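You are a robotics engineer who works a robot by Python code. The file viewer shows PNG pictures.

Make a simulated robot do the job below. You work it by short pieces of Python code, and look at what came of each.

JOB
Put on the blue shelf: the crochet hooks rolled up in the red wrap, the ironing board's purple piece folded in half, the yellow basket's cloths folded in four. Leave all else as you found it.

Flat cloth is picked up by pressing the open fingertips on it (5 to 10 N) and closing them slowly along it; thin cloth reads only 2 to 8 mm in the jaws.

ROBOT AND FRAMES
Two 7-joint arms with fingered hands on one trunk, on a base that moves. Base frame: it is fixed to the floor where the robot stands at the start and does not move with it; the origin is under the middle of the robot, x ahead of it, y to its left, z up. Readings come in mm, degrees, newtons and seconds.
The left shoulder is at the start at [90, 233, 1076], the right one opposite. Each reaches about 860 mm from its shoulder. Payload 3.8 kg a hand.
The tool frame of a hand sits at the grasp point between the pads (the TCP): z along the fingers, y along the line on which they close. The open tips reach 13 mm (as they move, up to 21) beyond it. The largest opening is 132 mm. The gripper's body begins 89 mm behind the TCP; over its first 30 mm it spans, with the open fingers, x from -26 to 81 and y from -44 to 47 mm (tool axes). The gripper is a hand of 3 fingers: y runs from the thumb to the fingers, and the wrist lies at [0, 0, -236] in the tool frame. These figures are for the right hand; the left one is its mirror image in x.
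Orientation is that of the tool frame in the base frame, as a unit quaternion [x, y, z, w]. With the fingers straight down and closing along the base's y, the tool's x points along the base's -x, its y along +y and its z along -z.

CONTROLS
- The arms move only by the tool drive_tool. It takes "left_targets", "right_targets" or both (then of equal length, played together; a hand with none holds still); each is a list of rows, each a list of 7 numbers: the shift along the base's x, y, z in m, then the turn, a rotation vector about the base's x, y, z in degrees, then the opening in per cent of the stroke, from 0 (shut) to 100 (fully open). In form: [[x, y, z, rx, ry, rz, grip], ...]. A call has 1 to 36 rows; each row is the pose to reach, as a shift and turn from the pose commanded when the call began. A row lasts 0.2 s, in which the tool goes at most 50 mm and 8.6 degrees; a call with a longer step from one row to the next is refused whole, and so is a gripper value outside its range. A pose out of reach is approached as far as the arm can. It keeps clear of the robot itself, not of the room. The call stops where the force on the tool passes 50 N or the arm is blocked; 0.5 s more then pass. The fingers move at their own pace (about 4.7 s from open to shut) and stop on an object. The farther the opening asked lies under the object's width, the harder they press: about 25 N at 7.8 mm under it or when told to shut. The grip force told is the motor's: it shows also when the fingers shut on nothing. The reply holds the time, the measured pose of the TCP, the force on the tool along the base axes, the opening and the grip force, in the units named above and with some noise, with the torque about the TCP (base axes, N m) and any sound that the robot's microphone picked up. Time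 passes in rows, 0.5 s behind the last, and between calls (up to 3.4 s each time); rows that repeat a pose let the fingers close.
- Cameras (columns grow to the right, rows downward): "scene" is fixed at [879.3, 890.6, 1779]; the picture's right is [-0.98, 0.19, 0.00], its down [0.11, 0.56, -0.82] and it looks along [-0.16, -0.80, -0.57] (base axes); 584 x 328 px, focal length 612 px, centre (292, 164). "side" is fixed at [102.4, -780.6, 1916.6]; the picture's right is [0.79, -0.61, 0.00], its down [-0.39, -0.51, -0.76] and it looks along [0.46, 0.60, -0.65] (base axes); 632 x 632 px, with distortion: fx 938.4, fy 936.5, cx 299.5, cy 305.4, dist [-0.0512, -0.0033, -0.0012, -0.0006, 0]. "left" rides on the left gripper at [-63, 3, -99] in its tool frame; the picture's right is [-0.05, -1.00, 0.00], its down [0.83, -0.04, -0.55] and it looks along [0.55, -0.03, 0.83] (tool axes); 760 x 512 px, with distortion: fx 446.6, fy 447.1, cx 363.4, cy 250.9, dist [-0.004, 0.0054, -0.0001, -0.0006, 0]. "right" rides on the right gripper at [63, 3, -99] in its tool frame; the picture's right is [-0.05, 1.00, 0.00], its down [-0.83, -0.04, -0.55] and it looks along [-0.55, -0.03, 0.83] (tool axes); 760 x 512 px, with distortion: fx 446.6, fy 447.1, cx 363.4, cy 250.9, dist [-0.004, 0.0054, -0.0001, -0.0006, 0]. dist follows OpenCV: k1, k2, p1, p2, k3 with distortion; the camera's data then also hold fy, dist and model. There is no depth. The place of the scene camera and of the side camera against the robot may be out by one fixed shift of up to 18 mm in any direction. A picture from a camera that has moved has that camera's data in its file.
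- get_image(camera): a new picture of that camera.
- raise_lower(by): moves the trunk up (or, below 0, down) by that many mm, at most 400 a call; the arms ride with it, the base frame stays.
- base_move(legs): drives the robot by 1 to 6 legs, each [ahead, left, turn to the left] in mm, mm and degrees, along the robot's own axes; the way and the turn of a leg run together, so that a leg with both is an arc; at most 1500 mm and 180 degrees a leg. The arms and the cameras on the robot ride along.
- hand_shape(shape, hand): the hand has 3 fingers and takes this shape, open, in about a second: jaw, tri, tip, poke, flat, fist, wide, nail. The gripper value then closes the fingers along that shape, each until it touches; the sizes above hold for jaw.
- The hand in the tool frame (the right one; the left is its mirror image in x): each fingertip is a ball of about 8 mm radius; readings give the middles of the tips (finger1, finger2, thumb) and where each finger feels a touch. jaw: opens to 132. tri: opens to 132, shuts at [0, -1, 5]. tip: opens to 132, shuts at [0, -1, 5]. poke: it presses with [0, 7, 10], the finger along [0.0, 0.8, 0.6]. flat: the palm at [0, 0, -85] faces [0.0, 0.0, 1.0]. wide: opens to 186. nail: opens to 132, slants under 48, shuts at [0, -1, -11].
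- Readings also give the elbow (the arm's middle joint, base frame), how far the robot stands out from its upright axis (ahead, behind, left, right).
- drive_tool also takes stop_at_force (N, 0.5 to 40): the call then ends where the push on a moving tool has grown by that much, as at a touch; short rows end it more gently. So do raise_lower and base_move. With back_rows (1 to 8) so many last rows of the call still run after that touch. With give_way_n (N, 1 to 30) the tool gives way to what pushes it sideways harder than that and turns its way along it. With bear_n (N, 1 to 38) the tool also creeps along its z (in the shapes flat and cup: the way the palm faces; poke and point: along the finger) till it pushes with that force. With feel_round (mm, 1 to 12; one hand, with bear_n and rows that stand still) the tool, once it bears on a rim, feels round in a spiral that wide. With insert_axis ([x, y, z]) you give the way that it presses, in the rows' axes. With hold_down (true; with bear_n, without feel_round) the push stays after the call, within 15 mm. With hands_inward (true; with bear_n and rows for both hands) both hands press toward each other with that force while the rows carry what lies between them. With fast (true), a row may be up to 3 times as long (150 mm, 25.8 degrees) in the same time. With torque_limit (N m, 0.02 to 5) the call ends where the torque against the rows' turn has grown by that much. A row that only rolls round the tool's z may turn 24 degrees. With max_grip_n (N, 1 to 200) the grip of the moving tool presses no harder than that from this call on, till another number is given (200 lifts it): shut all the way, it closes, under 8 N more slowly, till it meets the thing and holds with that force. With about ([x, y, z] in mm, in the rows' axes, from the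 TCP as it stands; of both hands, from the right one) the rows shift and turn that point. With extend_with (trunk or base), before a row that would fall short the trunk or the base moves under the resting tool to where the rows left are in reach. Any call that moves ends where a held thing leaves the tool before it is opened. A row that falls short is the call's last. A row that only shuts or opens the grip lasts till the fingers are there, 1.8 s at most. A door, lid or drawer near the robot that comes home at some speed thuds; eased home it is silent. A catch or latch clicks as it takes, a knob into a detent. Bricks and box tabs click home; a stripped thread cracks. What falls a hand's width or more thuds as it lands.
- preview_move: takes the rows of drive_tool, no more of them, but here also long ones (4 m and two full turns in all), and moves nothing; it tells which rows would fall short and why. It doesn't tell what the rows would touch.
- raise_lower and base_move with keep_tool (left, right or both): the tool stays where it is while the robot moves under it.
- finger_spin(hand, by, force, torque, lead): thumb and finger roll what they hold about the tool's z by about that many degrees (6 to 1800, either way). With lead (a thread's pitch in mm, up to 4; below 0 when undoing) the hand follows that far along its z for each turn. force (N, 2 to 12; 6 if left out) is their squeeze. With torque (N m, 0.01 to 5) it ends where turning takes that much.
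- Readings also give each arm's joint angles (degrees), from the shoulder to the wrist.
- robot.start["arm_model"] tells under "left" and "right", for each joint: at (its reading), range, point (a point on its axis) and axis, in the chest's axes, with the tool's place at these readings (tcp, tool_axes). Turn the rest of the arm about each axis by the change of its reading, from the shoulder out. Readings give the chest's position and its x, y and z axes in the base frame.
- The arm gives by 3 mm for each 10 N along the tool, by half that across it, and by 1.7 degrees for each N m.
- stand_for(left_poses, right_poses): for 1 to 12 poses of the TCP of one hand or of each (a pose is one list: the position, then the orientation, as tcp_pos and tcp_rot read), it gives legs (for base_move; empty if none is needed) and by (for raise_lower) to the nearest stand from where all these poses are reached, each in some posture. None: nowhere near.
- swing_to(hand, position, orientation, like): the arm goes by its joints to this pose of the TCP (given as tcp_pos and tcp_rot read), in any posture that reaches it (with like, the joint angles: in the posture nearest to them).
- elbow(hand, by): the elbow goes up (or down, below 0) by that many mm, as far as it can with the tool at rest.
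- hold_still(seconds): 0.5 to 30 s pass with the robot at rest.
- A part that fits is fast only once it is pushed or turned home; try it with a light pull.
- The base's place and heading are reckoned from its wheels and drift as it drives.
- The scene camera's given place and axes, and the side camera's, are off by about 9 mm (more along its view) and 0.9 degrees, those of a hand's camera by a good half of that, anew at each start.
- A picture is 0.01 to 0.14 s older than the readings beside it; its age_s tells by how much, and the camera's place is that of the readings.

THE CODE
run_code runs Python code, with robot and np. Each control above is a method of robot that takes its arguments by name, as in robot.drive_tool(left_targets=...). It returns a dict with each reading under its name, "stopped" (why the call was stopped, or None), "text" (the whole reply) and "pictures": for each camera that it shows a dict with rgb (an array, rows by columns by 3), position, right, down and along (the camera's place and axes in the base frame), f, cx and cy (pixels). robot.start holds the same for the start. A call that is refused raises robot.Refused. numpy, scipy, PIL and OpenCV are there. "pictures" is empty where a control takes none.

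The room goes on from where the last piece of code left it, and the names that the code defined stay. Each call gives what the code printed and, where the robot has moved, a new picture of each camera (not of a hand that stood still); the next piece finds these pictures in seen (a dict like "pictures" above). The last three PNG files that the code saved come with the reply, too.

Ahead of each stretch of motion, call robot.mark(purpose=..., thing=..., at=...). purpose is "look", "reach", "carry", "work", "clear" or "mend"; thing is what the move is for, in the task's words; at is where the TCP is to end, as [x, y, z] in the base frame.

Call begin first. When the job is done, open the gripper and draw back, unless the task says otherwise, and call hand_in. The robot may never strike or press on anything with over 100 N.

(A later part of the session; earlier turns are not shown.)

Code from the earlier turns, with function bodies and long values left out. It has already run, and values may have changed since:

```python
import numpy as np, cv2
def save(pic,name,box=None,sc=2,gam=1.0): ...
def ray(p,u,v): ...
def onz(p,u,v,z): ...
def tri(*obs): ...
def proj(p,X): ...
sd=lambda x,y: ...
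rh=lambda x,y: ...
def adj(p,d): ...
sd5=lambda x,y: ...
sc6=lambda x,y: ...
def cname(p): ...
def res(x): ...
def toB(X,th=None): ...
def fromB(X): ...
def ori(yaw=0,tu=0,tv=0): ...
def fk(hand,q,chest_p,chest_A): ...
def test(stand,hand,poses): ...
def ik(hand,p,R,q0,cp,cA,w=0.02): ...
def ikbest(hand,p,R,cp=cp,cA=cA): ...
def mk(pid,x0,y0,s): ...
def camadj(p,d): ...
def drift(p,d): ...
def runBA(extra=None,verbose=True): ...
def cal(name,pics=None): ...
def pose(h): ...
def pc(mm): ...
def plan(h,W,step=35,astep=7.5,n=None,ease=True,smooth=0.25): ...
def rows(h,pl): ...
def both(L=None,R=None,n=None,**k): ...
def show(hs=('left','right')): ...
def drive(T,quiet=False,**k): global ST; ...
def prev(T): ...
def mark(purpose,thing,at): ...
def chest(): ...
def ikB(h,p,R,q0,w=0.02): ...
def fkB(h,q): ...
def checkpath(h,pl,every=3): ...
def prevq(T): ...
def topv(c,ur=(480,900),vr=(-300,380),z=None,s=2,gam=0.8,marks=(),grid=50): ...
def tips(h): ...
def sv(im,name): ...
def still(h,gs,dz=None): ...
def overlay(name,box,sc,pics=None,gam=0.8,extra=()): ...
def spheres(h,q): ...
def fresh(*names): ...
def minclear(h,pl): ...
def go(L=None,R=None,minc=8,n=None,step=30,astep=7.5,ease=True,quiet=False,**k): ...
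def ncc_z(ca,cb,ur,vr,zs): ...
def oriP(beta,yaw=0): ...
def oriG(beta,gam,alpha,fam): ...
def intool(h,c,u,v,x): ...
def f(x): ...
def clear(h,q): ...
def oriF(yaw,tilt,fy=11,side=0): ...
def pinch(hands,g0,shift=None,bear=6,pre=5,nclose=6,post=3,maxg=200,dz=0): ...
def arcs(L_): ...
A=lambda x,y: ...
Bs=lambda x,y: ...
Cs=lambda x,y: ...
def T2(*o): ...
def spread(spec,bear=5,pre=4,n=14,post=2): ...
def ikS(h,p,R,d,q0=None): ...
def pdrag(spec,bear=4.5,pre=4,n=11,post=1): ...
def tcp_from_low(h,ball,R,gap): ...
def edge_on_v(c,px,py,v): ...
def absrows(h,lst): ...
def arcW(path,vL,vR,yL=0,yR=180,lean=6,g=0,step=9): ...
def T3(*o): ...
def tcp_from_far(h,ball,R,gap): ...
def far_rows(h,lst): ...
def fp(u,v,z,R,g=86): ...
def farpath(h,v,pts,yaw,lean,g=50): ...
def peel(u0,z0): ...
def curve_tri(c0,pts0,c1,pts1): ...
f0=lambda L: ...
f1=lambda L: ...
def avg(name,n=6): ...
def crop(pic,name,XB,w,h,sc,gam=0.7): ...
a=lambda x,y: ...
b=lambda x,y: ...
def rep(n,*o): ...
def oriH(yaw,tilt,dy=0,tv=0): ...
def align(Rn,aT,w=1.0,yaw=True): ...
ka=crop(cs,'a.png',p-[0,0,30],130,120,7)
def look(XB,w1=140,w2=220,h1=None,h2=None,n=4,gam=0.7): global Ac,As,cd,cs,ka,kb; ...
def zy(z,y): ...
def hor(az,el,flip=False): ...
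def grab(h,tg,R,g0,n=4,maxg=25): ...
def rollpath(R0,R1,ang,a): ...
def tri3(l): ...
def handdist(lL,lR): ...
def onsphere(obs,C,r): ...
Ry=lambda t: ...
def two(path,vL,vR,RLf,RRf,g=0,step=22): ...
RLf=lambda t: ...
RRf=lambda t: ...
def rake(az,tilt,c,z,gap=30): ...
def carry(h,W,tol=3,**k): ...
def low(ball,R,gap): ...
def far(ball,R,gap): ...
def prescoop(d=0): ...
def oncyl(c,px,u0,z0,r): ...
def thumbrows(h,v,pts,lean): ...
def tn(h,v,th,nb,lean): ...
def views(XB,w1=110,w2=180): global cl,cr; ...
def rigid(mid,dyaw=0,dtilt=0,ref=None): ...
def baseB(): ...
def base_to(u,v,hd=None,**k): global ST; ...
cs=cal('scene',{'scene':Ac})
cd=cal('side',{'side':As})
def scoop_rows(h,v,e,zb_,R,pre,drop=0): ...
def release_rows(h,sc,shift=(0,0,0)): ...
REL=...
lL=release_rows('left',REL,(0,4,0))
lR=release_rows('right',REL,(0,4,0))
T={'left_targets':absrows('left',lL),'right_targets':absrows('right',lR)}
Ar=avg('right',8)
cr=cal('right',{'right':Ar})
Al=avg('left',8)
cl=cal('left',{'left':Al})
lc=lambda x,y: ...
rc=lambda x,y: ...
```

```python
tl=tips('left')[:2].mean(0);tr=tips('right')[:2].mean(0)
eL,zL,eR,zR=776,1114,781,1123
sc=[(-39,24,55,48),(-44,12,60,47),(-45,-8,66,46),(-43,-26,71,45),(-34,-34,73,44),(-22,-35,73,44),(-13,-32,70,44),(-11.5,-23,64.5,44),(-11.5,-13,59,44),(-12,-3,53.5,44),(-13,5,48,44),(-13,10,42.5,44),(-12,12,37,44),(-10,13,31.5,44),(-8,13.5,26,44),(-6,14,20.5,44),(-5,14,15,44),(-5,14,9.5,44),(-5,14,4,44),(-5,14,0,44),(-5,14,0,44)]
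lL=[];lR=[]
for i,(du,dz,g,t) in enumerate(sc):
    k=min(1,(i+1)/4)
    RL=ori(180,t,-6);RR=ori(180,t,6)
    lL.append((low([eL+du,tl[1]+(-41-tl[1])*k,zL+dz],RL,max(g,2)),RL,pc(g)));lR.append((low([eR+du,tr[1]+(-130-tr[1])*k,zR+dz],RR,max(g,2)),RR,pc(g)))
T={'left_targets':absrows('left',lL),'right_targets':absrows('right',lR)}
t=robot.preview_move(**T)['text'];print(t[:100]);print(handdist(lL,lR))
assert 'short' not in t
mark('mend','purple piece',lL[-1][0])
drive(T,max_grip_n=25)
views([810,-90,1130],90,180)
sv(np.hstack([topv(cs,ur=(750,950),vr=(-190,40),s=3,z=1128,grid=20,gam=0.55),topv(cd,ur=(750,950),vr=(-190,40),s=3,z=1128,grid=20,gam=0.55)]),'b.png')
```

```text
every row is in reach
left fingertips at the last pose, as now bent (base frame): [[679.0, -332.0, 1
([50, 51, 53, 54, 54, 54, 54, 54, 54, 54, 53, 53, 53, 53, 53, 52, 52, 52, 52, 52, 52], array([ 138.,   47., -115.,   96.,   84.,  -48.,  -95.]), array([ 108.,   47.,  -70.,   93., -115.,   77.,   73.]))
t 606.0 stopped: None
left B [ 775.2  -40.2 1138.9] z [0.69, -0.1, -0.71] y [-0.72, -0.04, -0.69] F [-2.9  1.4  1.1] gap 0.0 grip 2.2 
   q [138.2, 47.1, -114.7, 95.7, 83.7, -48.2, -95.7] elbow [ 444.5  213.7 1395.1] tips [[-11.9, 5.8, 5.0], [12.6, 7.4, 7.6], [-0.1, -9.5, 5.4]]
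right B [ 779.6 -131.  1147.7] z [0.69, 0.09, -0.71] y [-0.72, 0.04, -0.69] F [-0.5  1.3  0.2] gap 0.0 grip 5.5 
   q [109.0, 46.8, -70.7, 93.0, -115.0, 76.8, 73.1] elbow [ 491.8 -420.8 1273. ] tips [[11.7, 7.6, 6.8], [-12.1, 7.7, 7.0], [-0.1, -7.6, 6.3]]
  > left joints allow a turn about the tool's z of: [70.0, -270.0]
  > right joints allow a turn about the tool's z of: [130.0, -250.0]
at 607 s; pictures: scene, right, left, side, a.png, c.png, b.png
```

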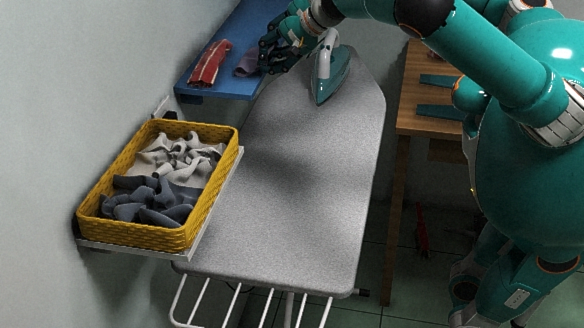

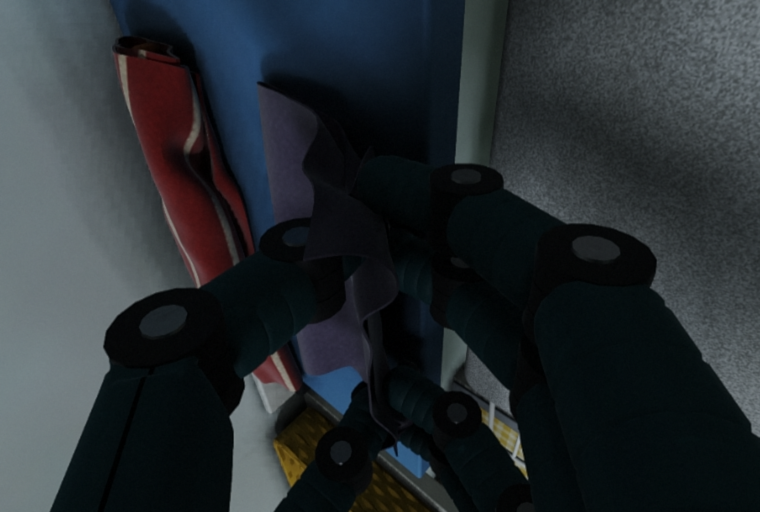

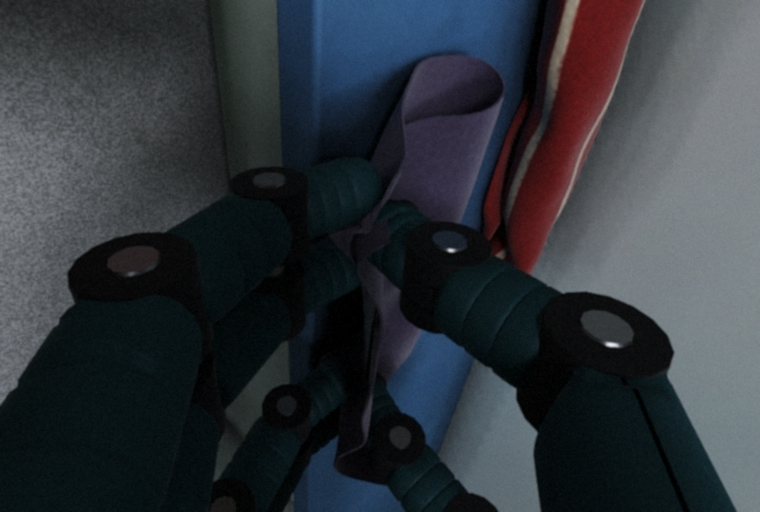

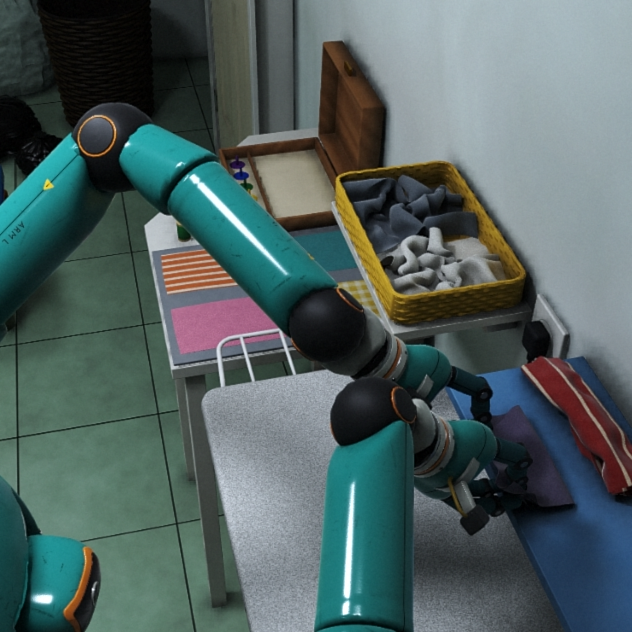

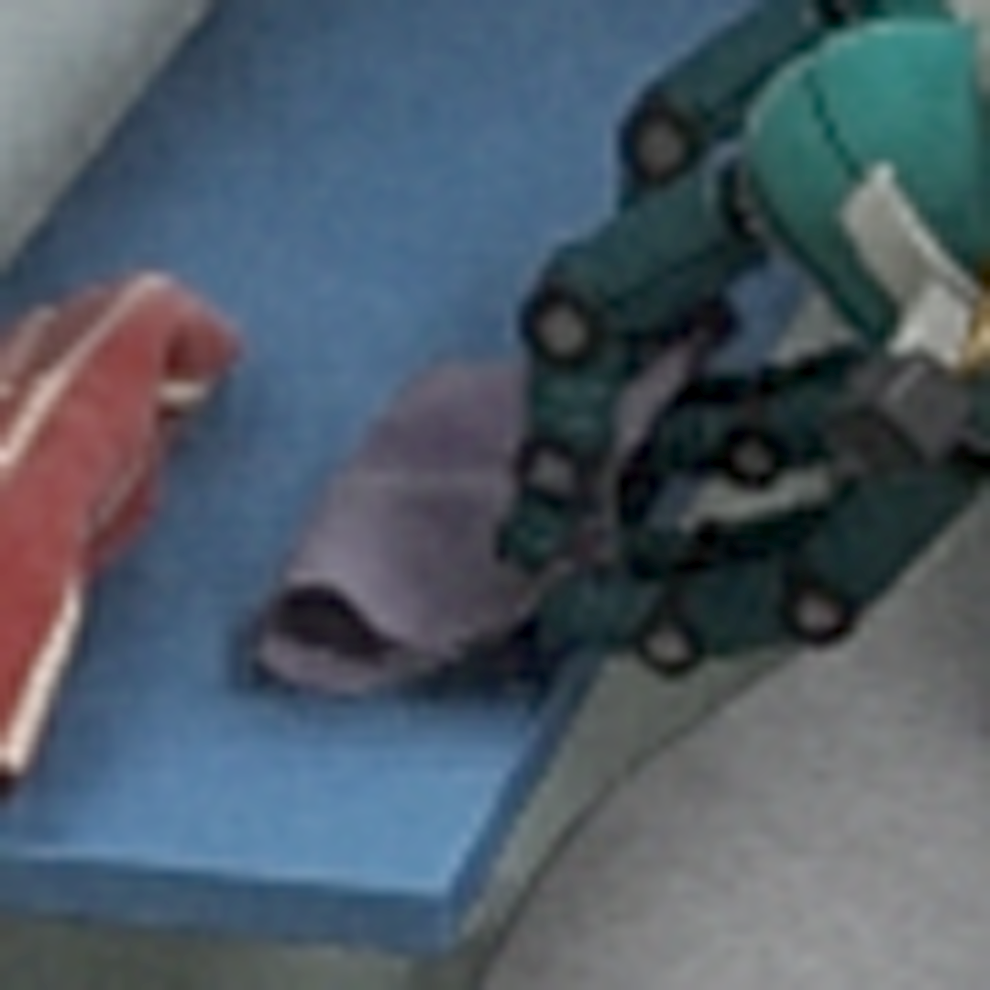

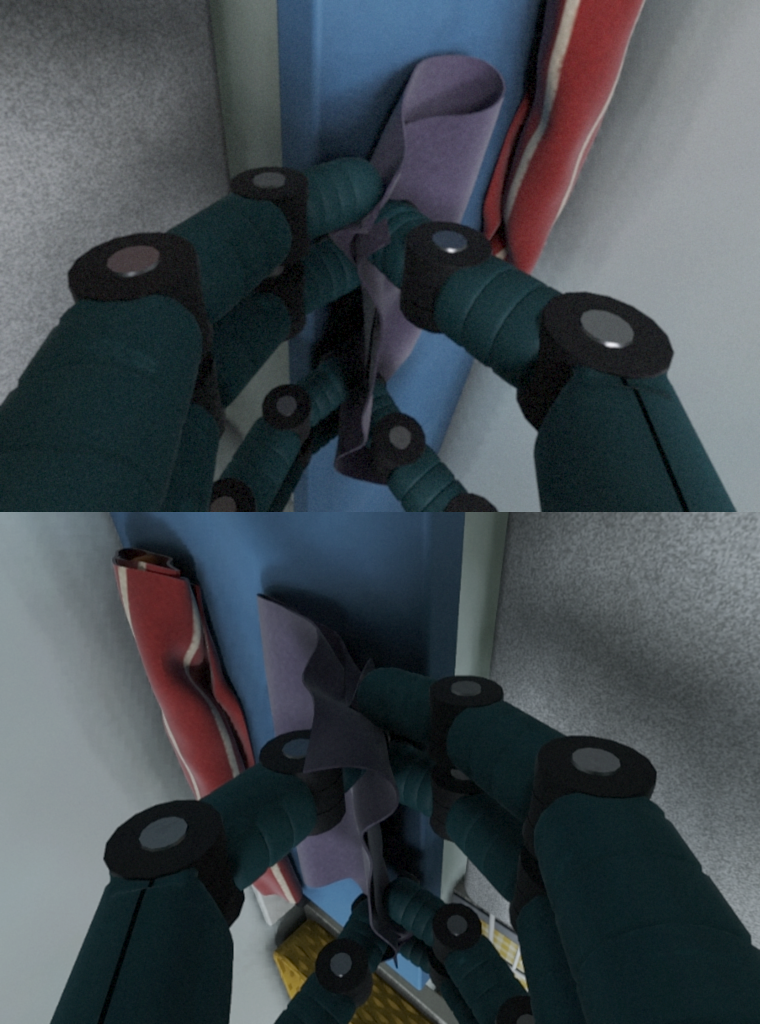

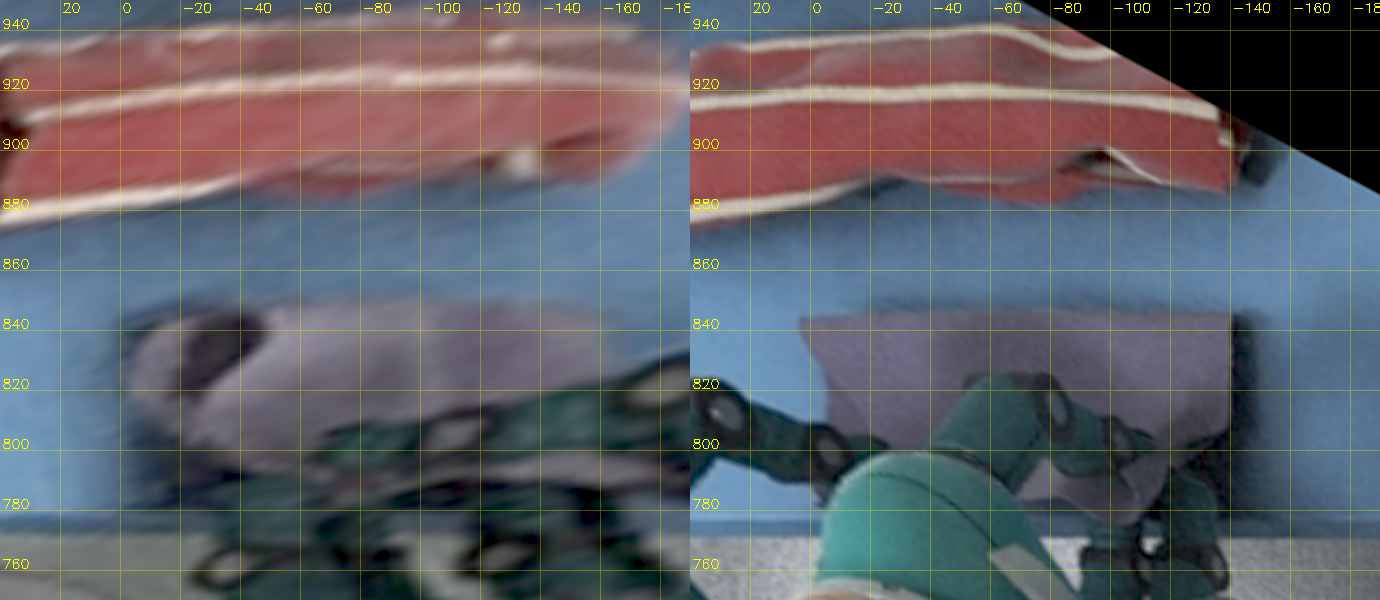

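```python
ref=(pose('left'),pose('right'));m=(ref[0][0]+ref[1][0])/2
ws=[(rigid(m+[12,0,1],0,0,ref),5),(rigid(m+[35,0,2.5],0,-2,ref),6)]
WL=[(w[0][0]+[0,-1,0],w[0][1],0,s) for w,s in ws];WR=[(w[1][0]+[0,1,0],w[1][1],0,s) for w,s in ws]
mark('mend','purple piece',WL[-1][0])
go(L=WL,R=WR,step=6,minc=-10)
print(tips('left'),tips('right'))
views([830,-90,1130],90,180)
sv(np.hstack([topv(cs,ur=(750,950),vr=(-190,40),s=3,z=1128,grid=20,gam=0.55),topv(cd,ur=(750,950),vr=(-190,40),s=3,z=1128,grid=20,gam=0.55)]),'b.png')
```

```text
left clear (7, 'fing', 'blue', 0) ikerr 0.0
right clear (7, 'fing', 'blue', 0) ikerr 0.0
t 608.7 stopped: None
left B [ 810.   -41.8 1141.5] z [0.67, -0.1, -0.74] y [-0.74, -0.04, -0.67] F [-3.   1.6  1. ] gap 0.0 grip 24.9 
   q [135.0, 44.1, -113.3, 84.8, 91.1, -47.9, -106.4] elbow [ 458.3  200.1 1380.1] tips [[-11.7, 3.3, 6.3], [12.2, 5.6, 5.8], [-0.1, -7.0, 3.2]]
right B [ 814.5 -129.2 1149.9] z [0.67, 0.09, -0.74] y [-0.74, 0.04, -0.67] F [-0.5  1.4 -0.1] gap 0.0 grip 25.8 
   q [109.5, 42.7, -70.4, 81.2, -112.1, 74.9, 65.2] elbow [ 498.7 -399.4 1270.9] tips [[11.8, 5.3, 5.7], [-11.8, 5.6, 6.5], [0.0, -5.4, 4.7]]
  > left joints allow a turn about the tool's z of: [60.0, -280.0]
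  > right joints allow a turn about the tool's z of: [140.0, -240.0]
[[ 812.2  -31.  1133.5]
 [ 809.3  -54.8 1134.7]
 [ 817.4  -41.8 1143.8]] [[ 814.8 -140.2 1141. ]
 [ 814.3 -116.6 1142.5]
 [ 821.7 -129.  1150. ]]
at 609 s; pictures: scene, right, left, side, a.png, c.png, b.png
```

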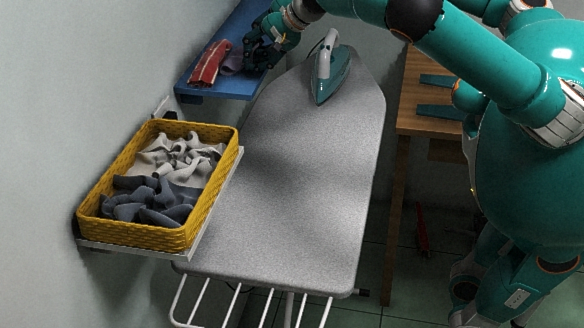

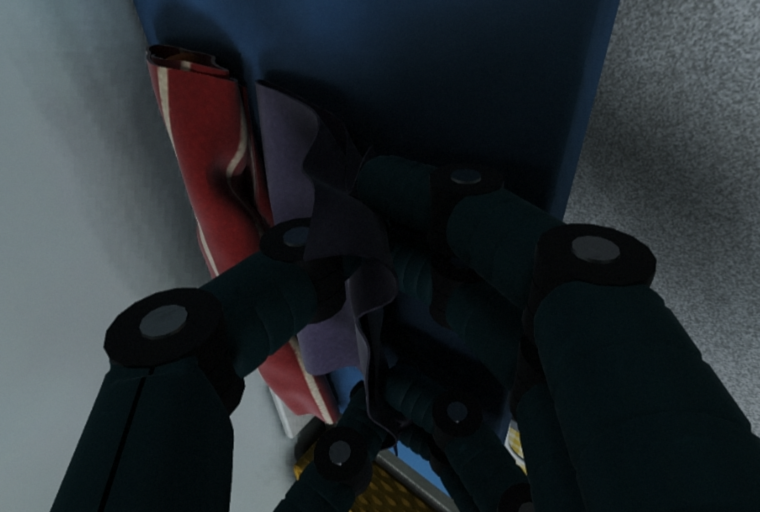

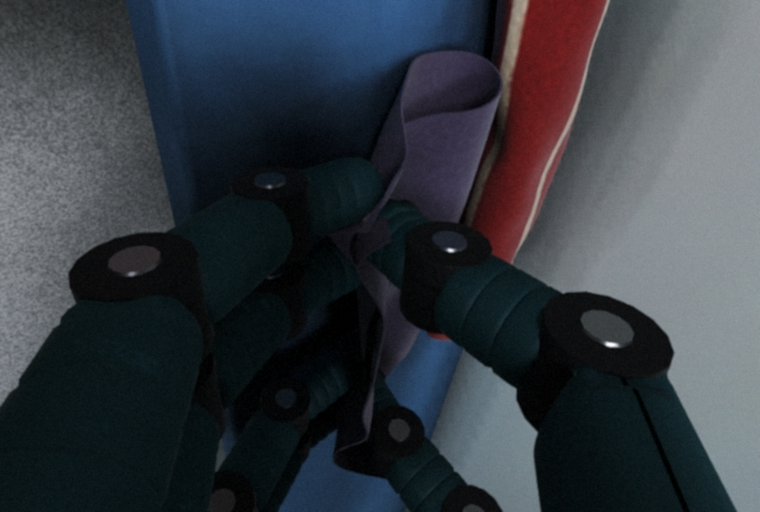

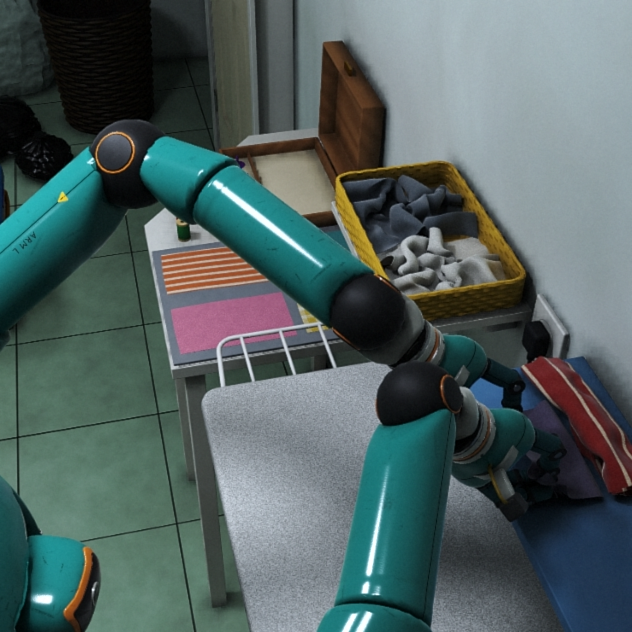

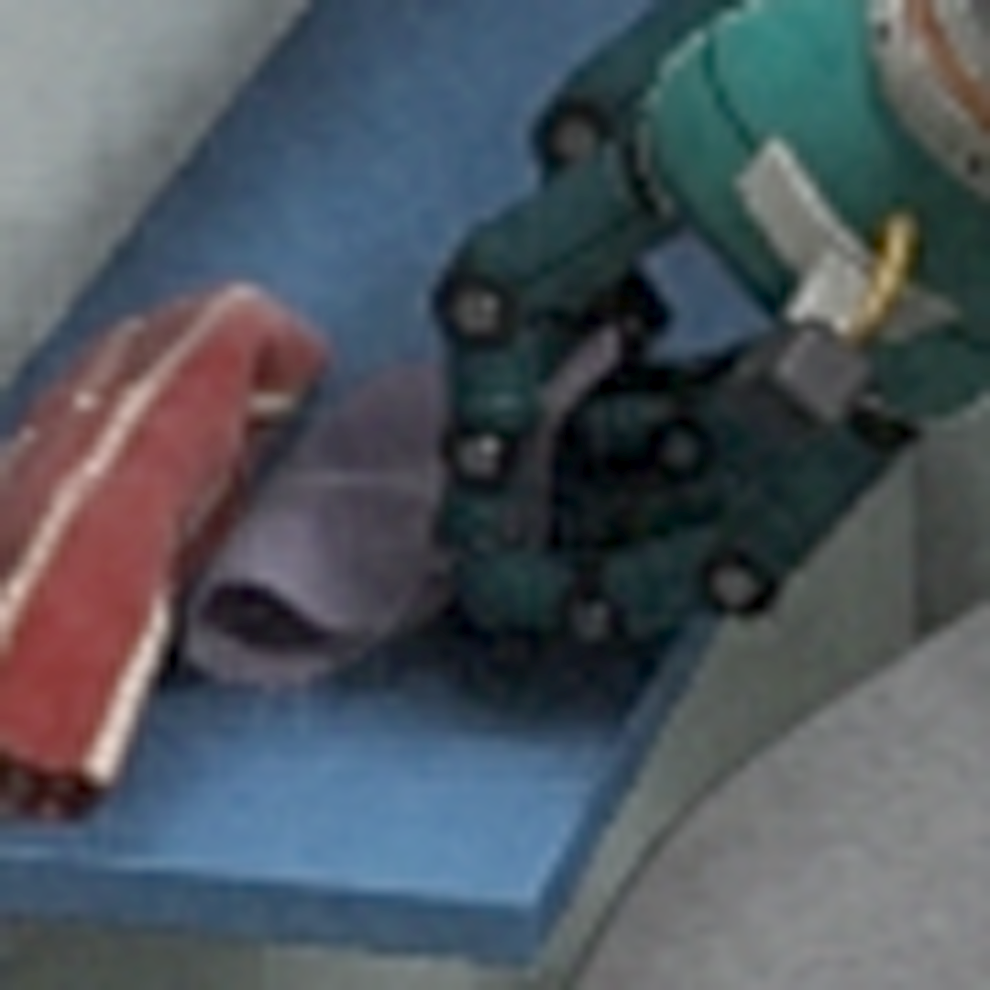

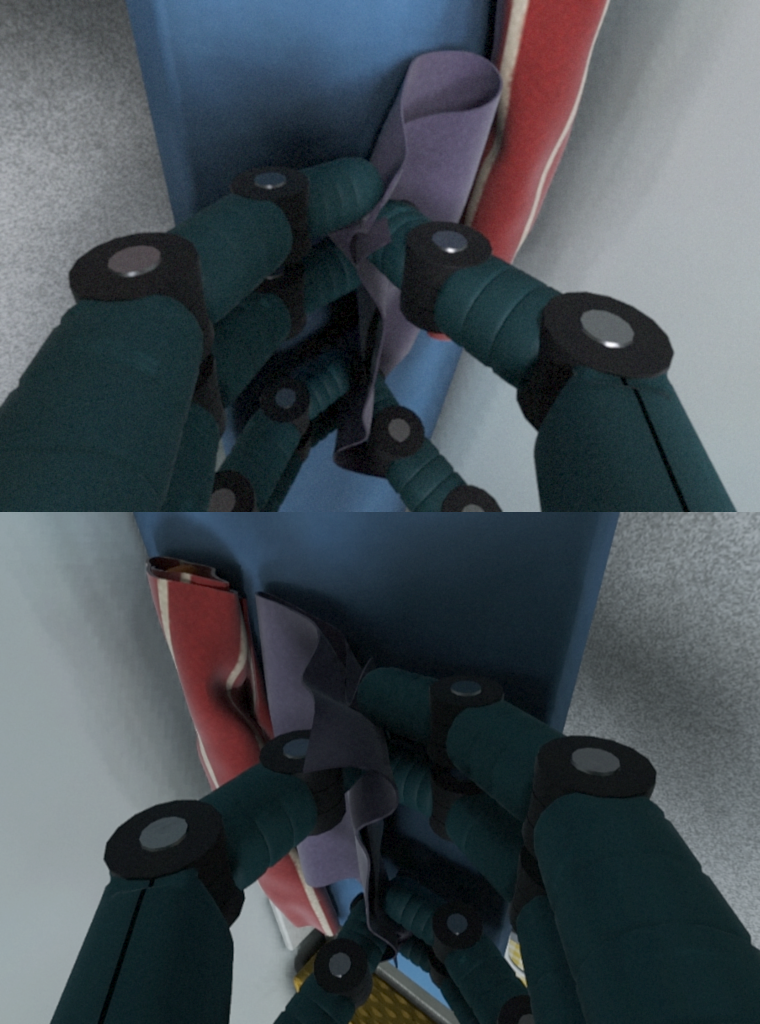

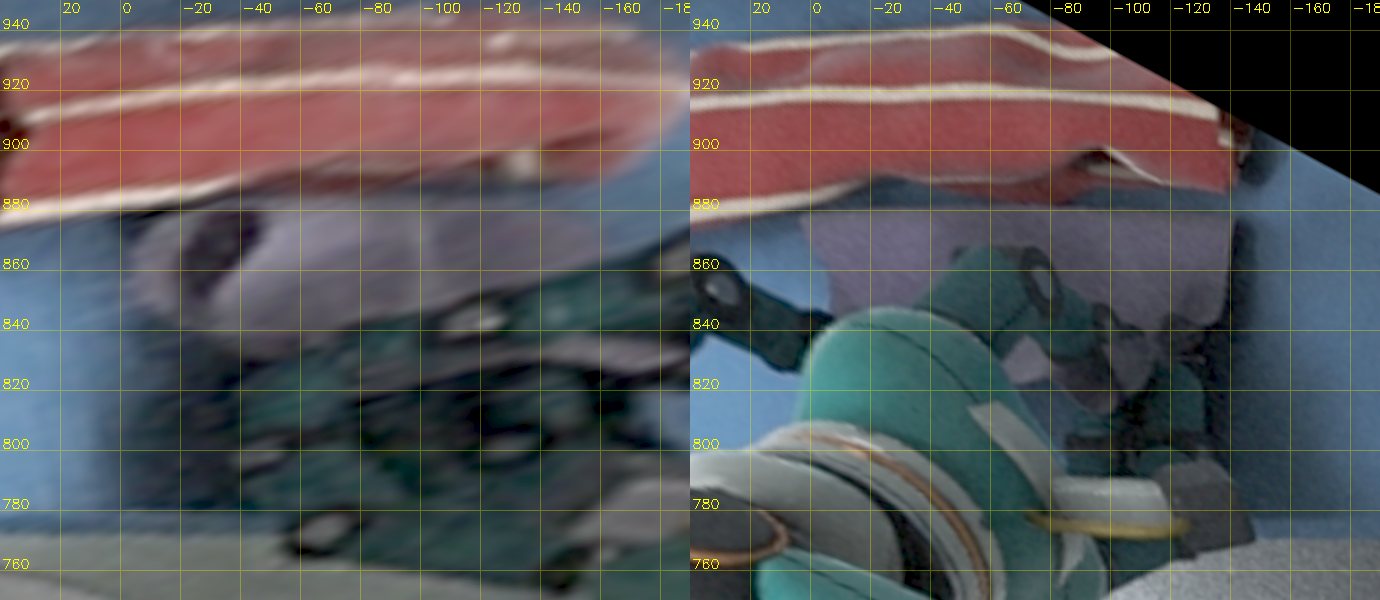

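```python
REL2=[(0,1,0,0),(0,2,2,26),(-1,2.5,7,26),(-2,3,12.5,26),(-3,5,18,30),(-6,9,23.5,35),(-11,15,29,40),(-17,23,34,45),(-24,32,40,50),(-33,41,45,50),(-44,49,50,50),(-54,54,50,50)]
lL=release_rows('left',REL2,(0,2,0));lR=release_rows('right',REL2,(0,-2,0))
T={'left_targets':absrows('left',lL),'right_targets':absrows('right',lR)}
assert 'short' not in robot.preview_move(**T)['text']
mark('clear','purple piece',lL[-1][0])
drive(T)
views([830,-90,1130],100,200)
sv(np.hstack([topv(cl,ur=(750,950),vr=(-190,40),s=3,z=1118,grid=20,gam=0.55),topv(cr,ur=(750,950),vr=(-190,40),s=3,z=1126,grid=20,gam=0.55)]),'c.png')
```

```text
t 611.7 stopped: None
left B [ 773.7  -38.5 1211.6] z [0.67, -0.1, -0.73] y [-0.74, -0.04, -0.67] F [-3.   1.9  1. ] gap 50.5 grip 0.1 
   q [141.9, 48.7, -110.1, 88.1, 96.6, -54.9, -109.8] elbow [ 428.8  217.8 1411.8] tips [[-12.2, 33.3, 4.4], [12.2, 32.4, 5.7], [-0.3, -34.2, 3.9]]
right B [ 779.3 -132.4 1220.3] z [0.67, 0.09, -0.74] y [-0.74, 0.04, -0.67] F [-0.5  0.8  0.3] gap 49.6 grip 0.0 
   q [115.5, 45.7, -66.8, 84.1, -106.9, 82.1, 64.8] elbow [ 485.2 -406.2 1307.1] tips [[12.6, 32.7, 4.8], [-11.8, 33.2, 5.1], [0.1, -33.2, 3.5]]
  > left joints allow a turn about the tool's z of: [60.0, -300.0]
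  > right joints allow a turn about the tool's z of: [110.0, -240.0]
at 612 s; pictures: scene, right, left, side, a.png, b.png, c.png
```

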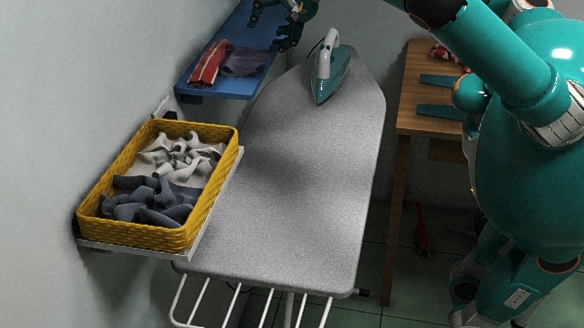

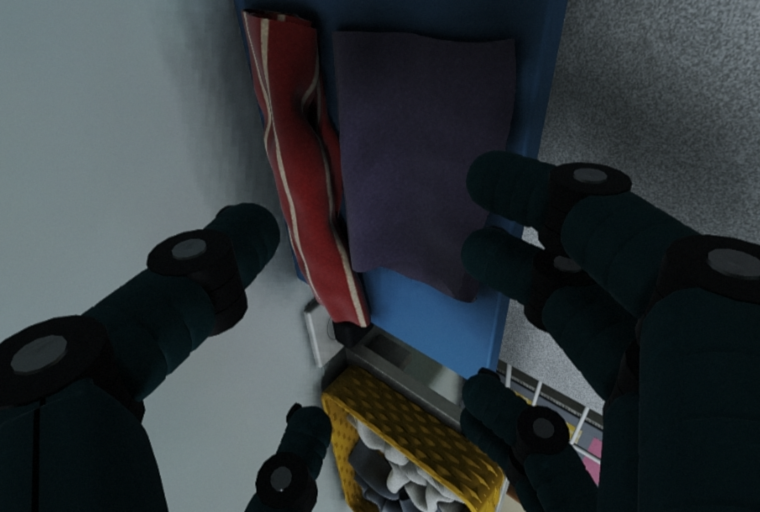

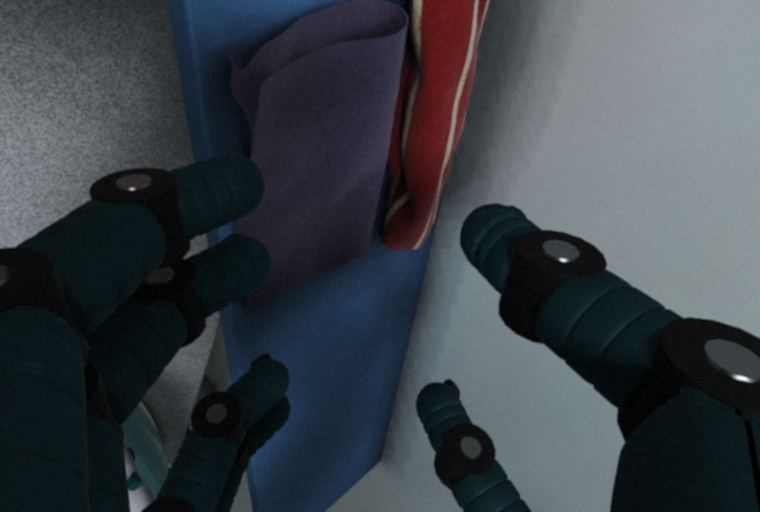

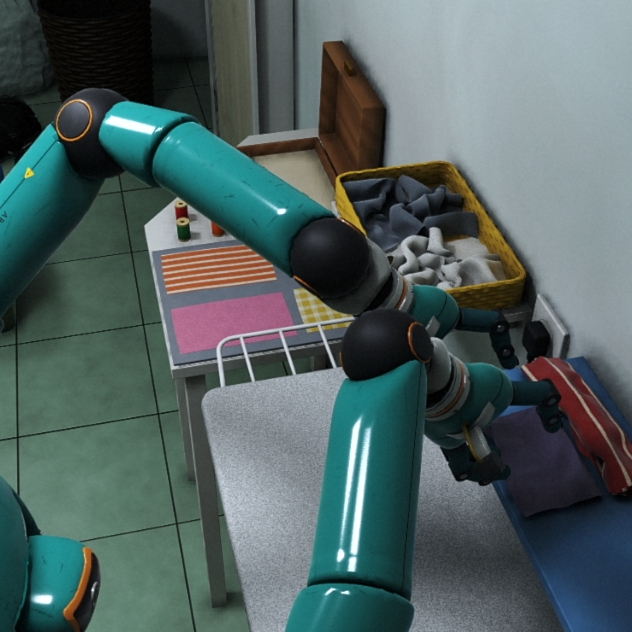

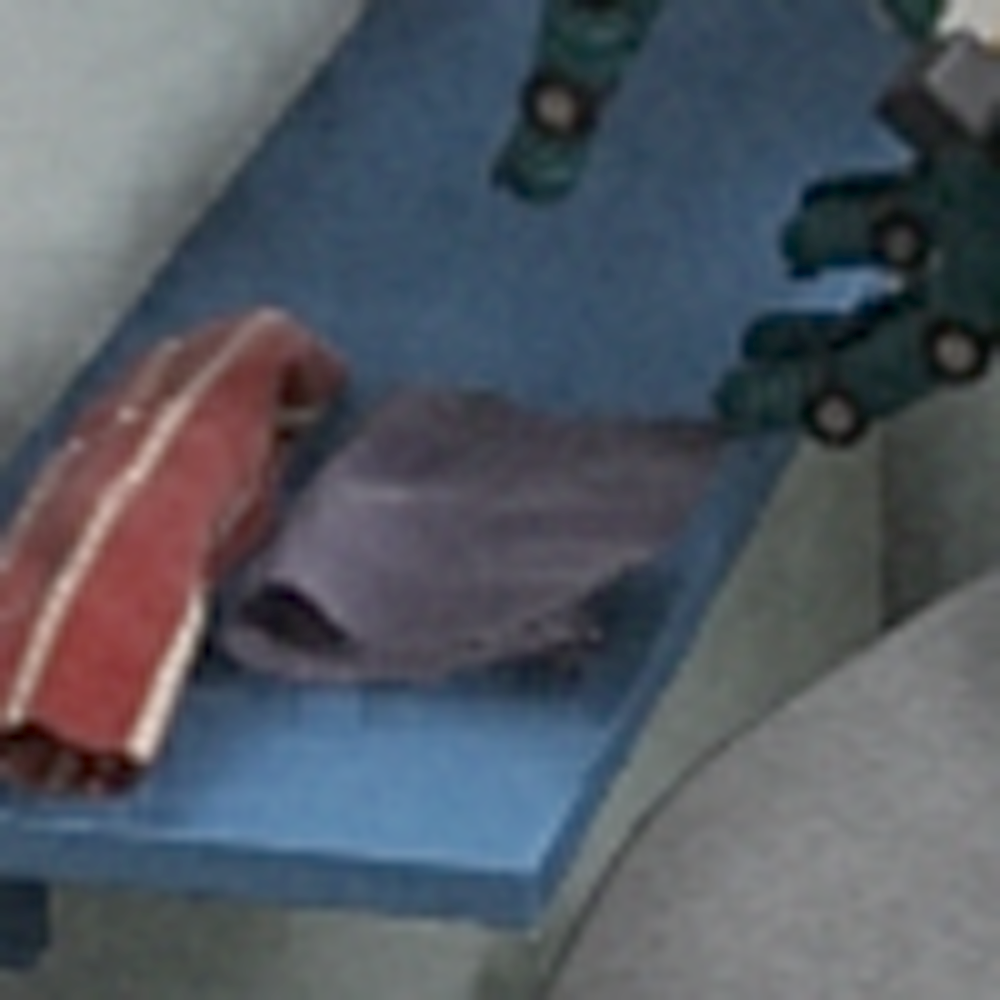

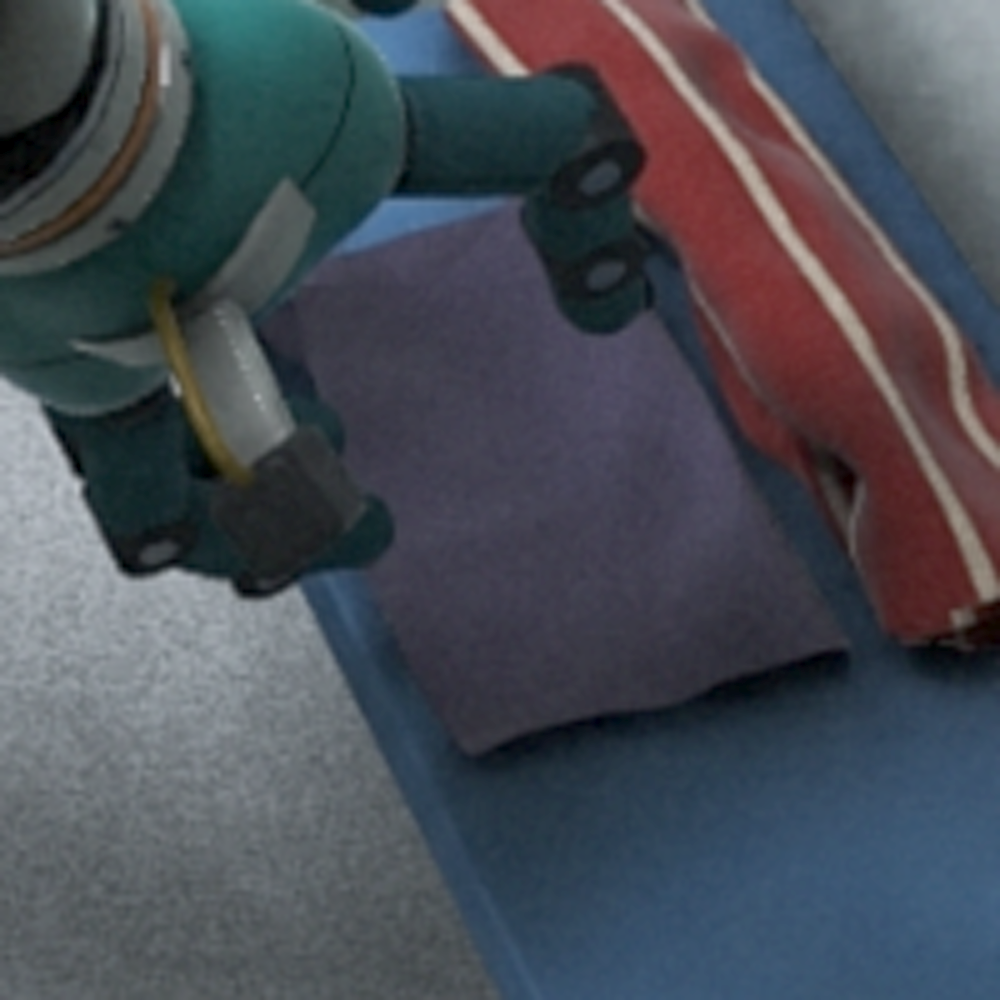

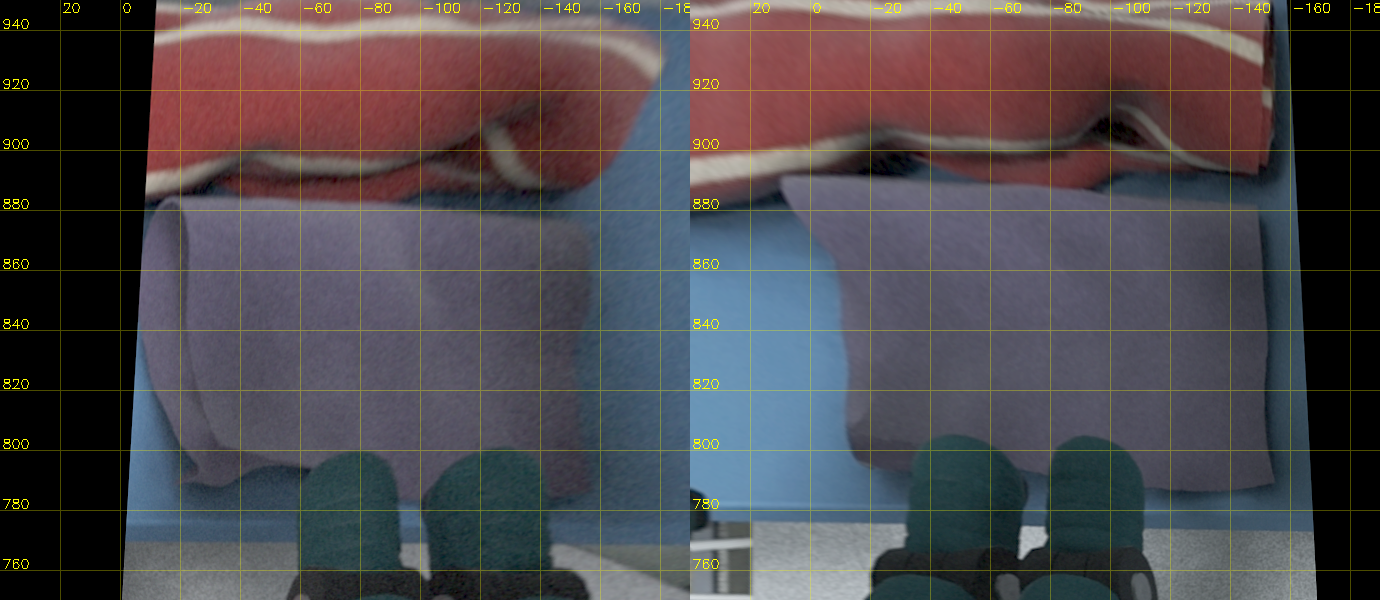

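```python
bu,bv,_=baseB()
print('table near leg',toB(onz(cd,218,605,0)).round())
tg=np.array([190-bu,295-bv,0])
WL=[(np.array([805,365,1262])-tg,ori(180,27,-6),pc(100))];WR=[(np.array([808,232,1268])-tg,ori(180,27,6),pc(100))]
mark('reach','light grey cloth',WL[-1][0]+tg)
go(L=WL,R=WR,step=14,astep=4,quiet=True,n=9)
base_to(190,295);show()
Al=avg('left',4);Ar=avg('right',4);cl=cal('left',{'left':Al});cr=cal('right',{'right':Ar})
sv(np.hstack([topv(cl,ur=(750,965),vr=(200,420),s=3.2,z=1095,grid=20,gam=0.65),topv(cr,ur=(750,965),vr=(200,420),s=3.2,z=1103,grid=20,gam=0.65)]),'c.png')
```

```text
table near leg [522. 537.   0.]
base [196.  296.2  -0.9] None
t 618.0 stopped: None
left B [ 807.6  363.9 1262.5] z [0.45, -0.1, -0.89] y [-0.89, -0.02, -0.45] F [-2.   1.5  0.8] gap 96.0 grip 0.1 
   q [139.2, 43.6, -102.6, 62.0, 116.7, -76.1, -135.0] elbow [ 478.1  574.7 1405. ] tips [[-11.6, 58.6, 4.9], [12.8, 58.3, 4.2], [0.0, -59.4, 4.3]]
right B [ 809.1  230.9 1268.4] z [0.46, 0.1, -0.88] y [-0.89, 0.03, -0.46] F [-0.9  0.8  0. ] gap 97.7 grip 0.1 
   q [122.1, 39.5, -63.9, 59.0, -92.9, 94.0, 46.9] elbow [ 514.    20.4 1337.9] tips [[12.0, 58.5, 4.9], [-11.7, 58.4, 6.2], [-0.1, -59.1, 3.4]]
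at 618 s; pictures: scene, right, left, side, c.png
```

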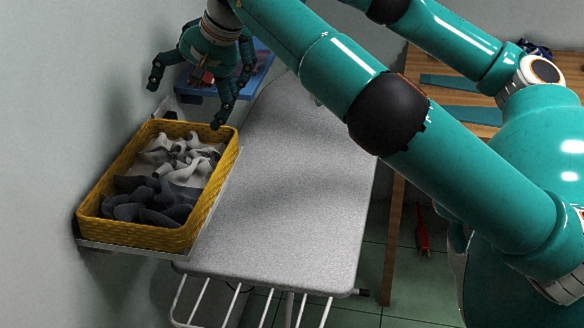

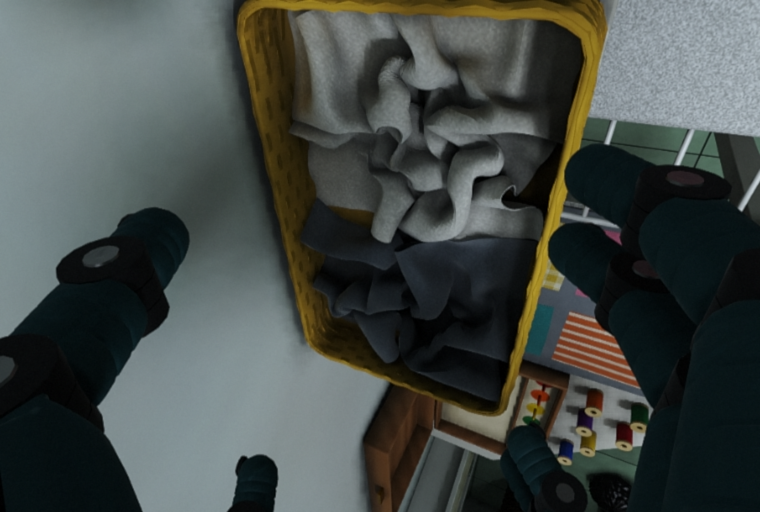

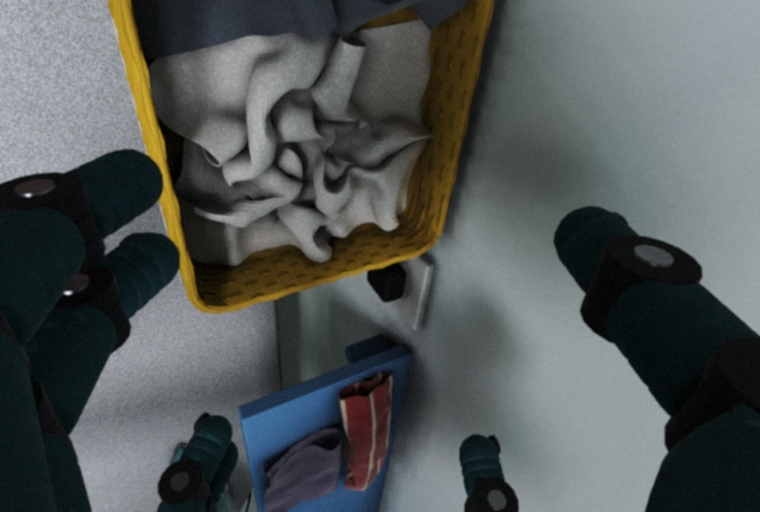

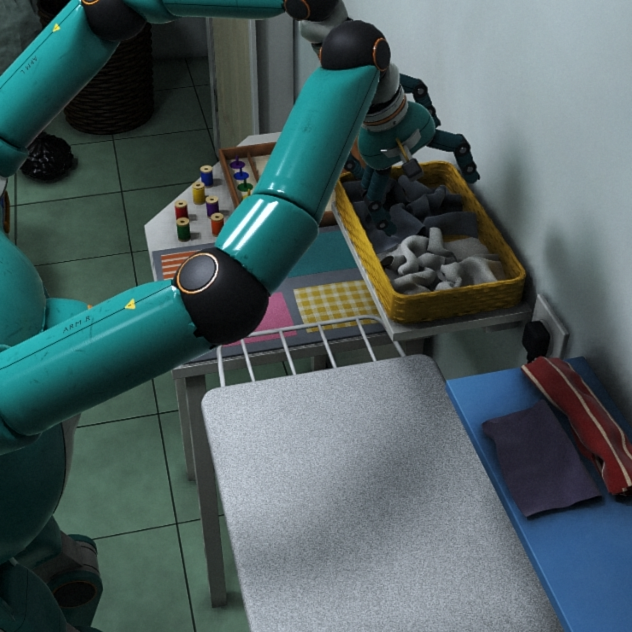

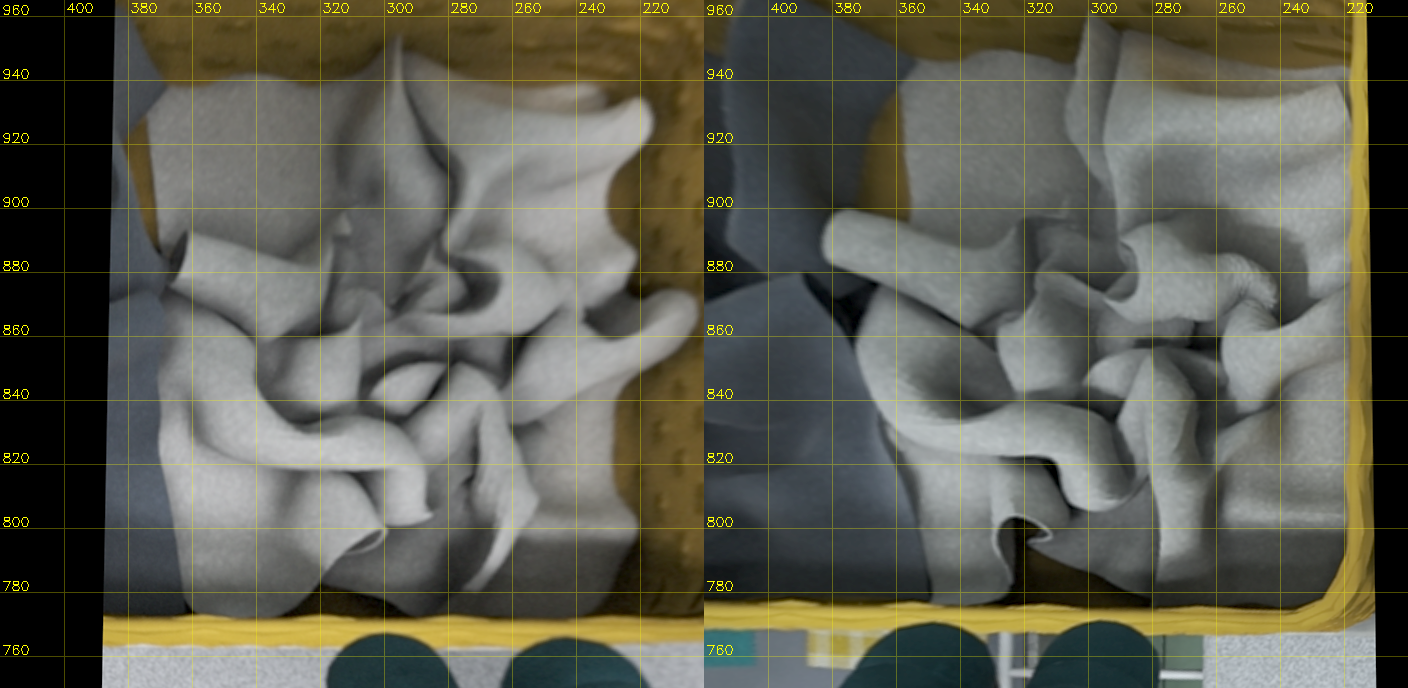

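```python
save(cr,'a.png',box=(270,170,570,430),sc=4,gam=0.45)
As=avg('side',6);Ac=avg('scene',8)
cs=cal('scene',{'scene':Ac});cd=cal('side',{'side':As})
save(cd,'b.png',box=(340,160,520,300),sc=6.5,gam=0.55)
save(cs,'c.png',box=(90,125,230,235),sc=8,gam=0.5)
```

```text
at 618 s; pictures: a.png, b.png, c.png
```

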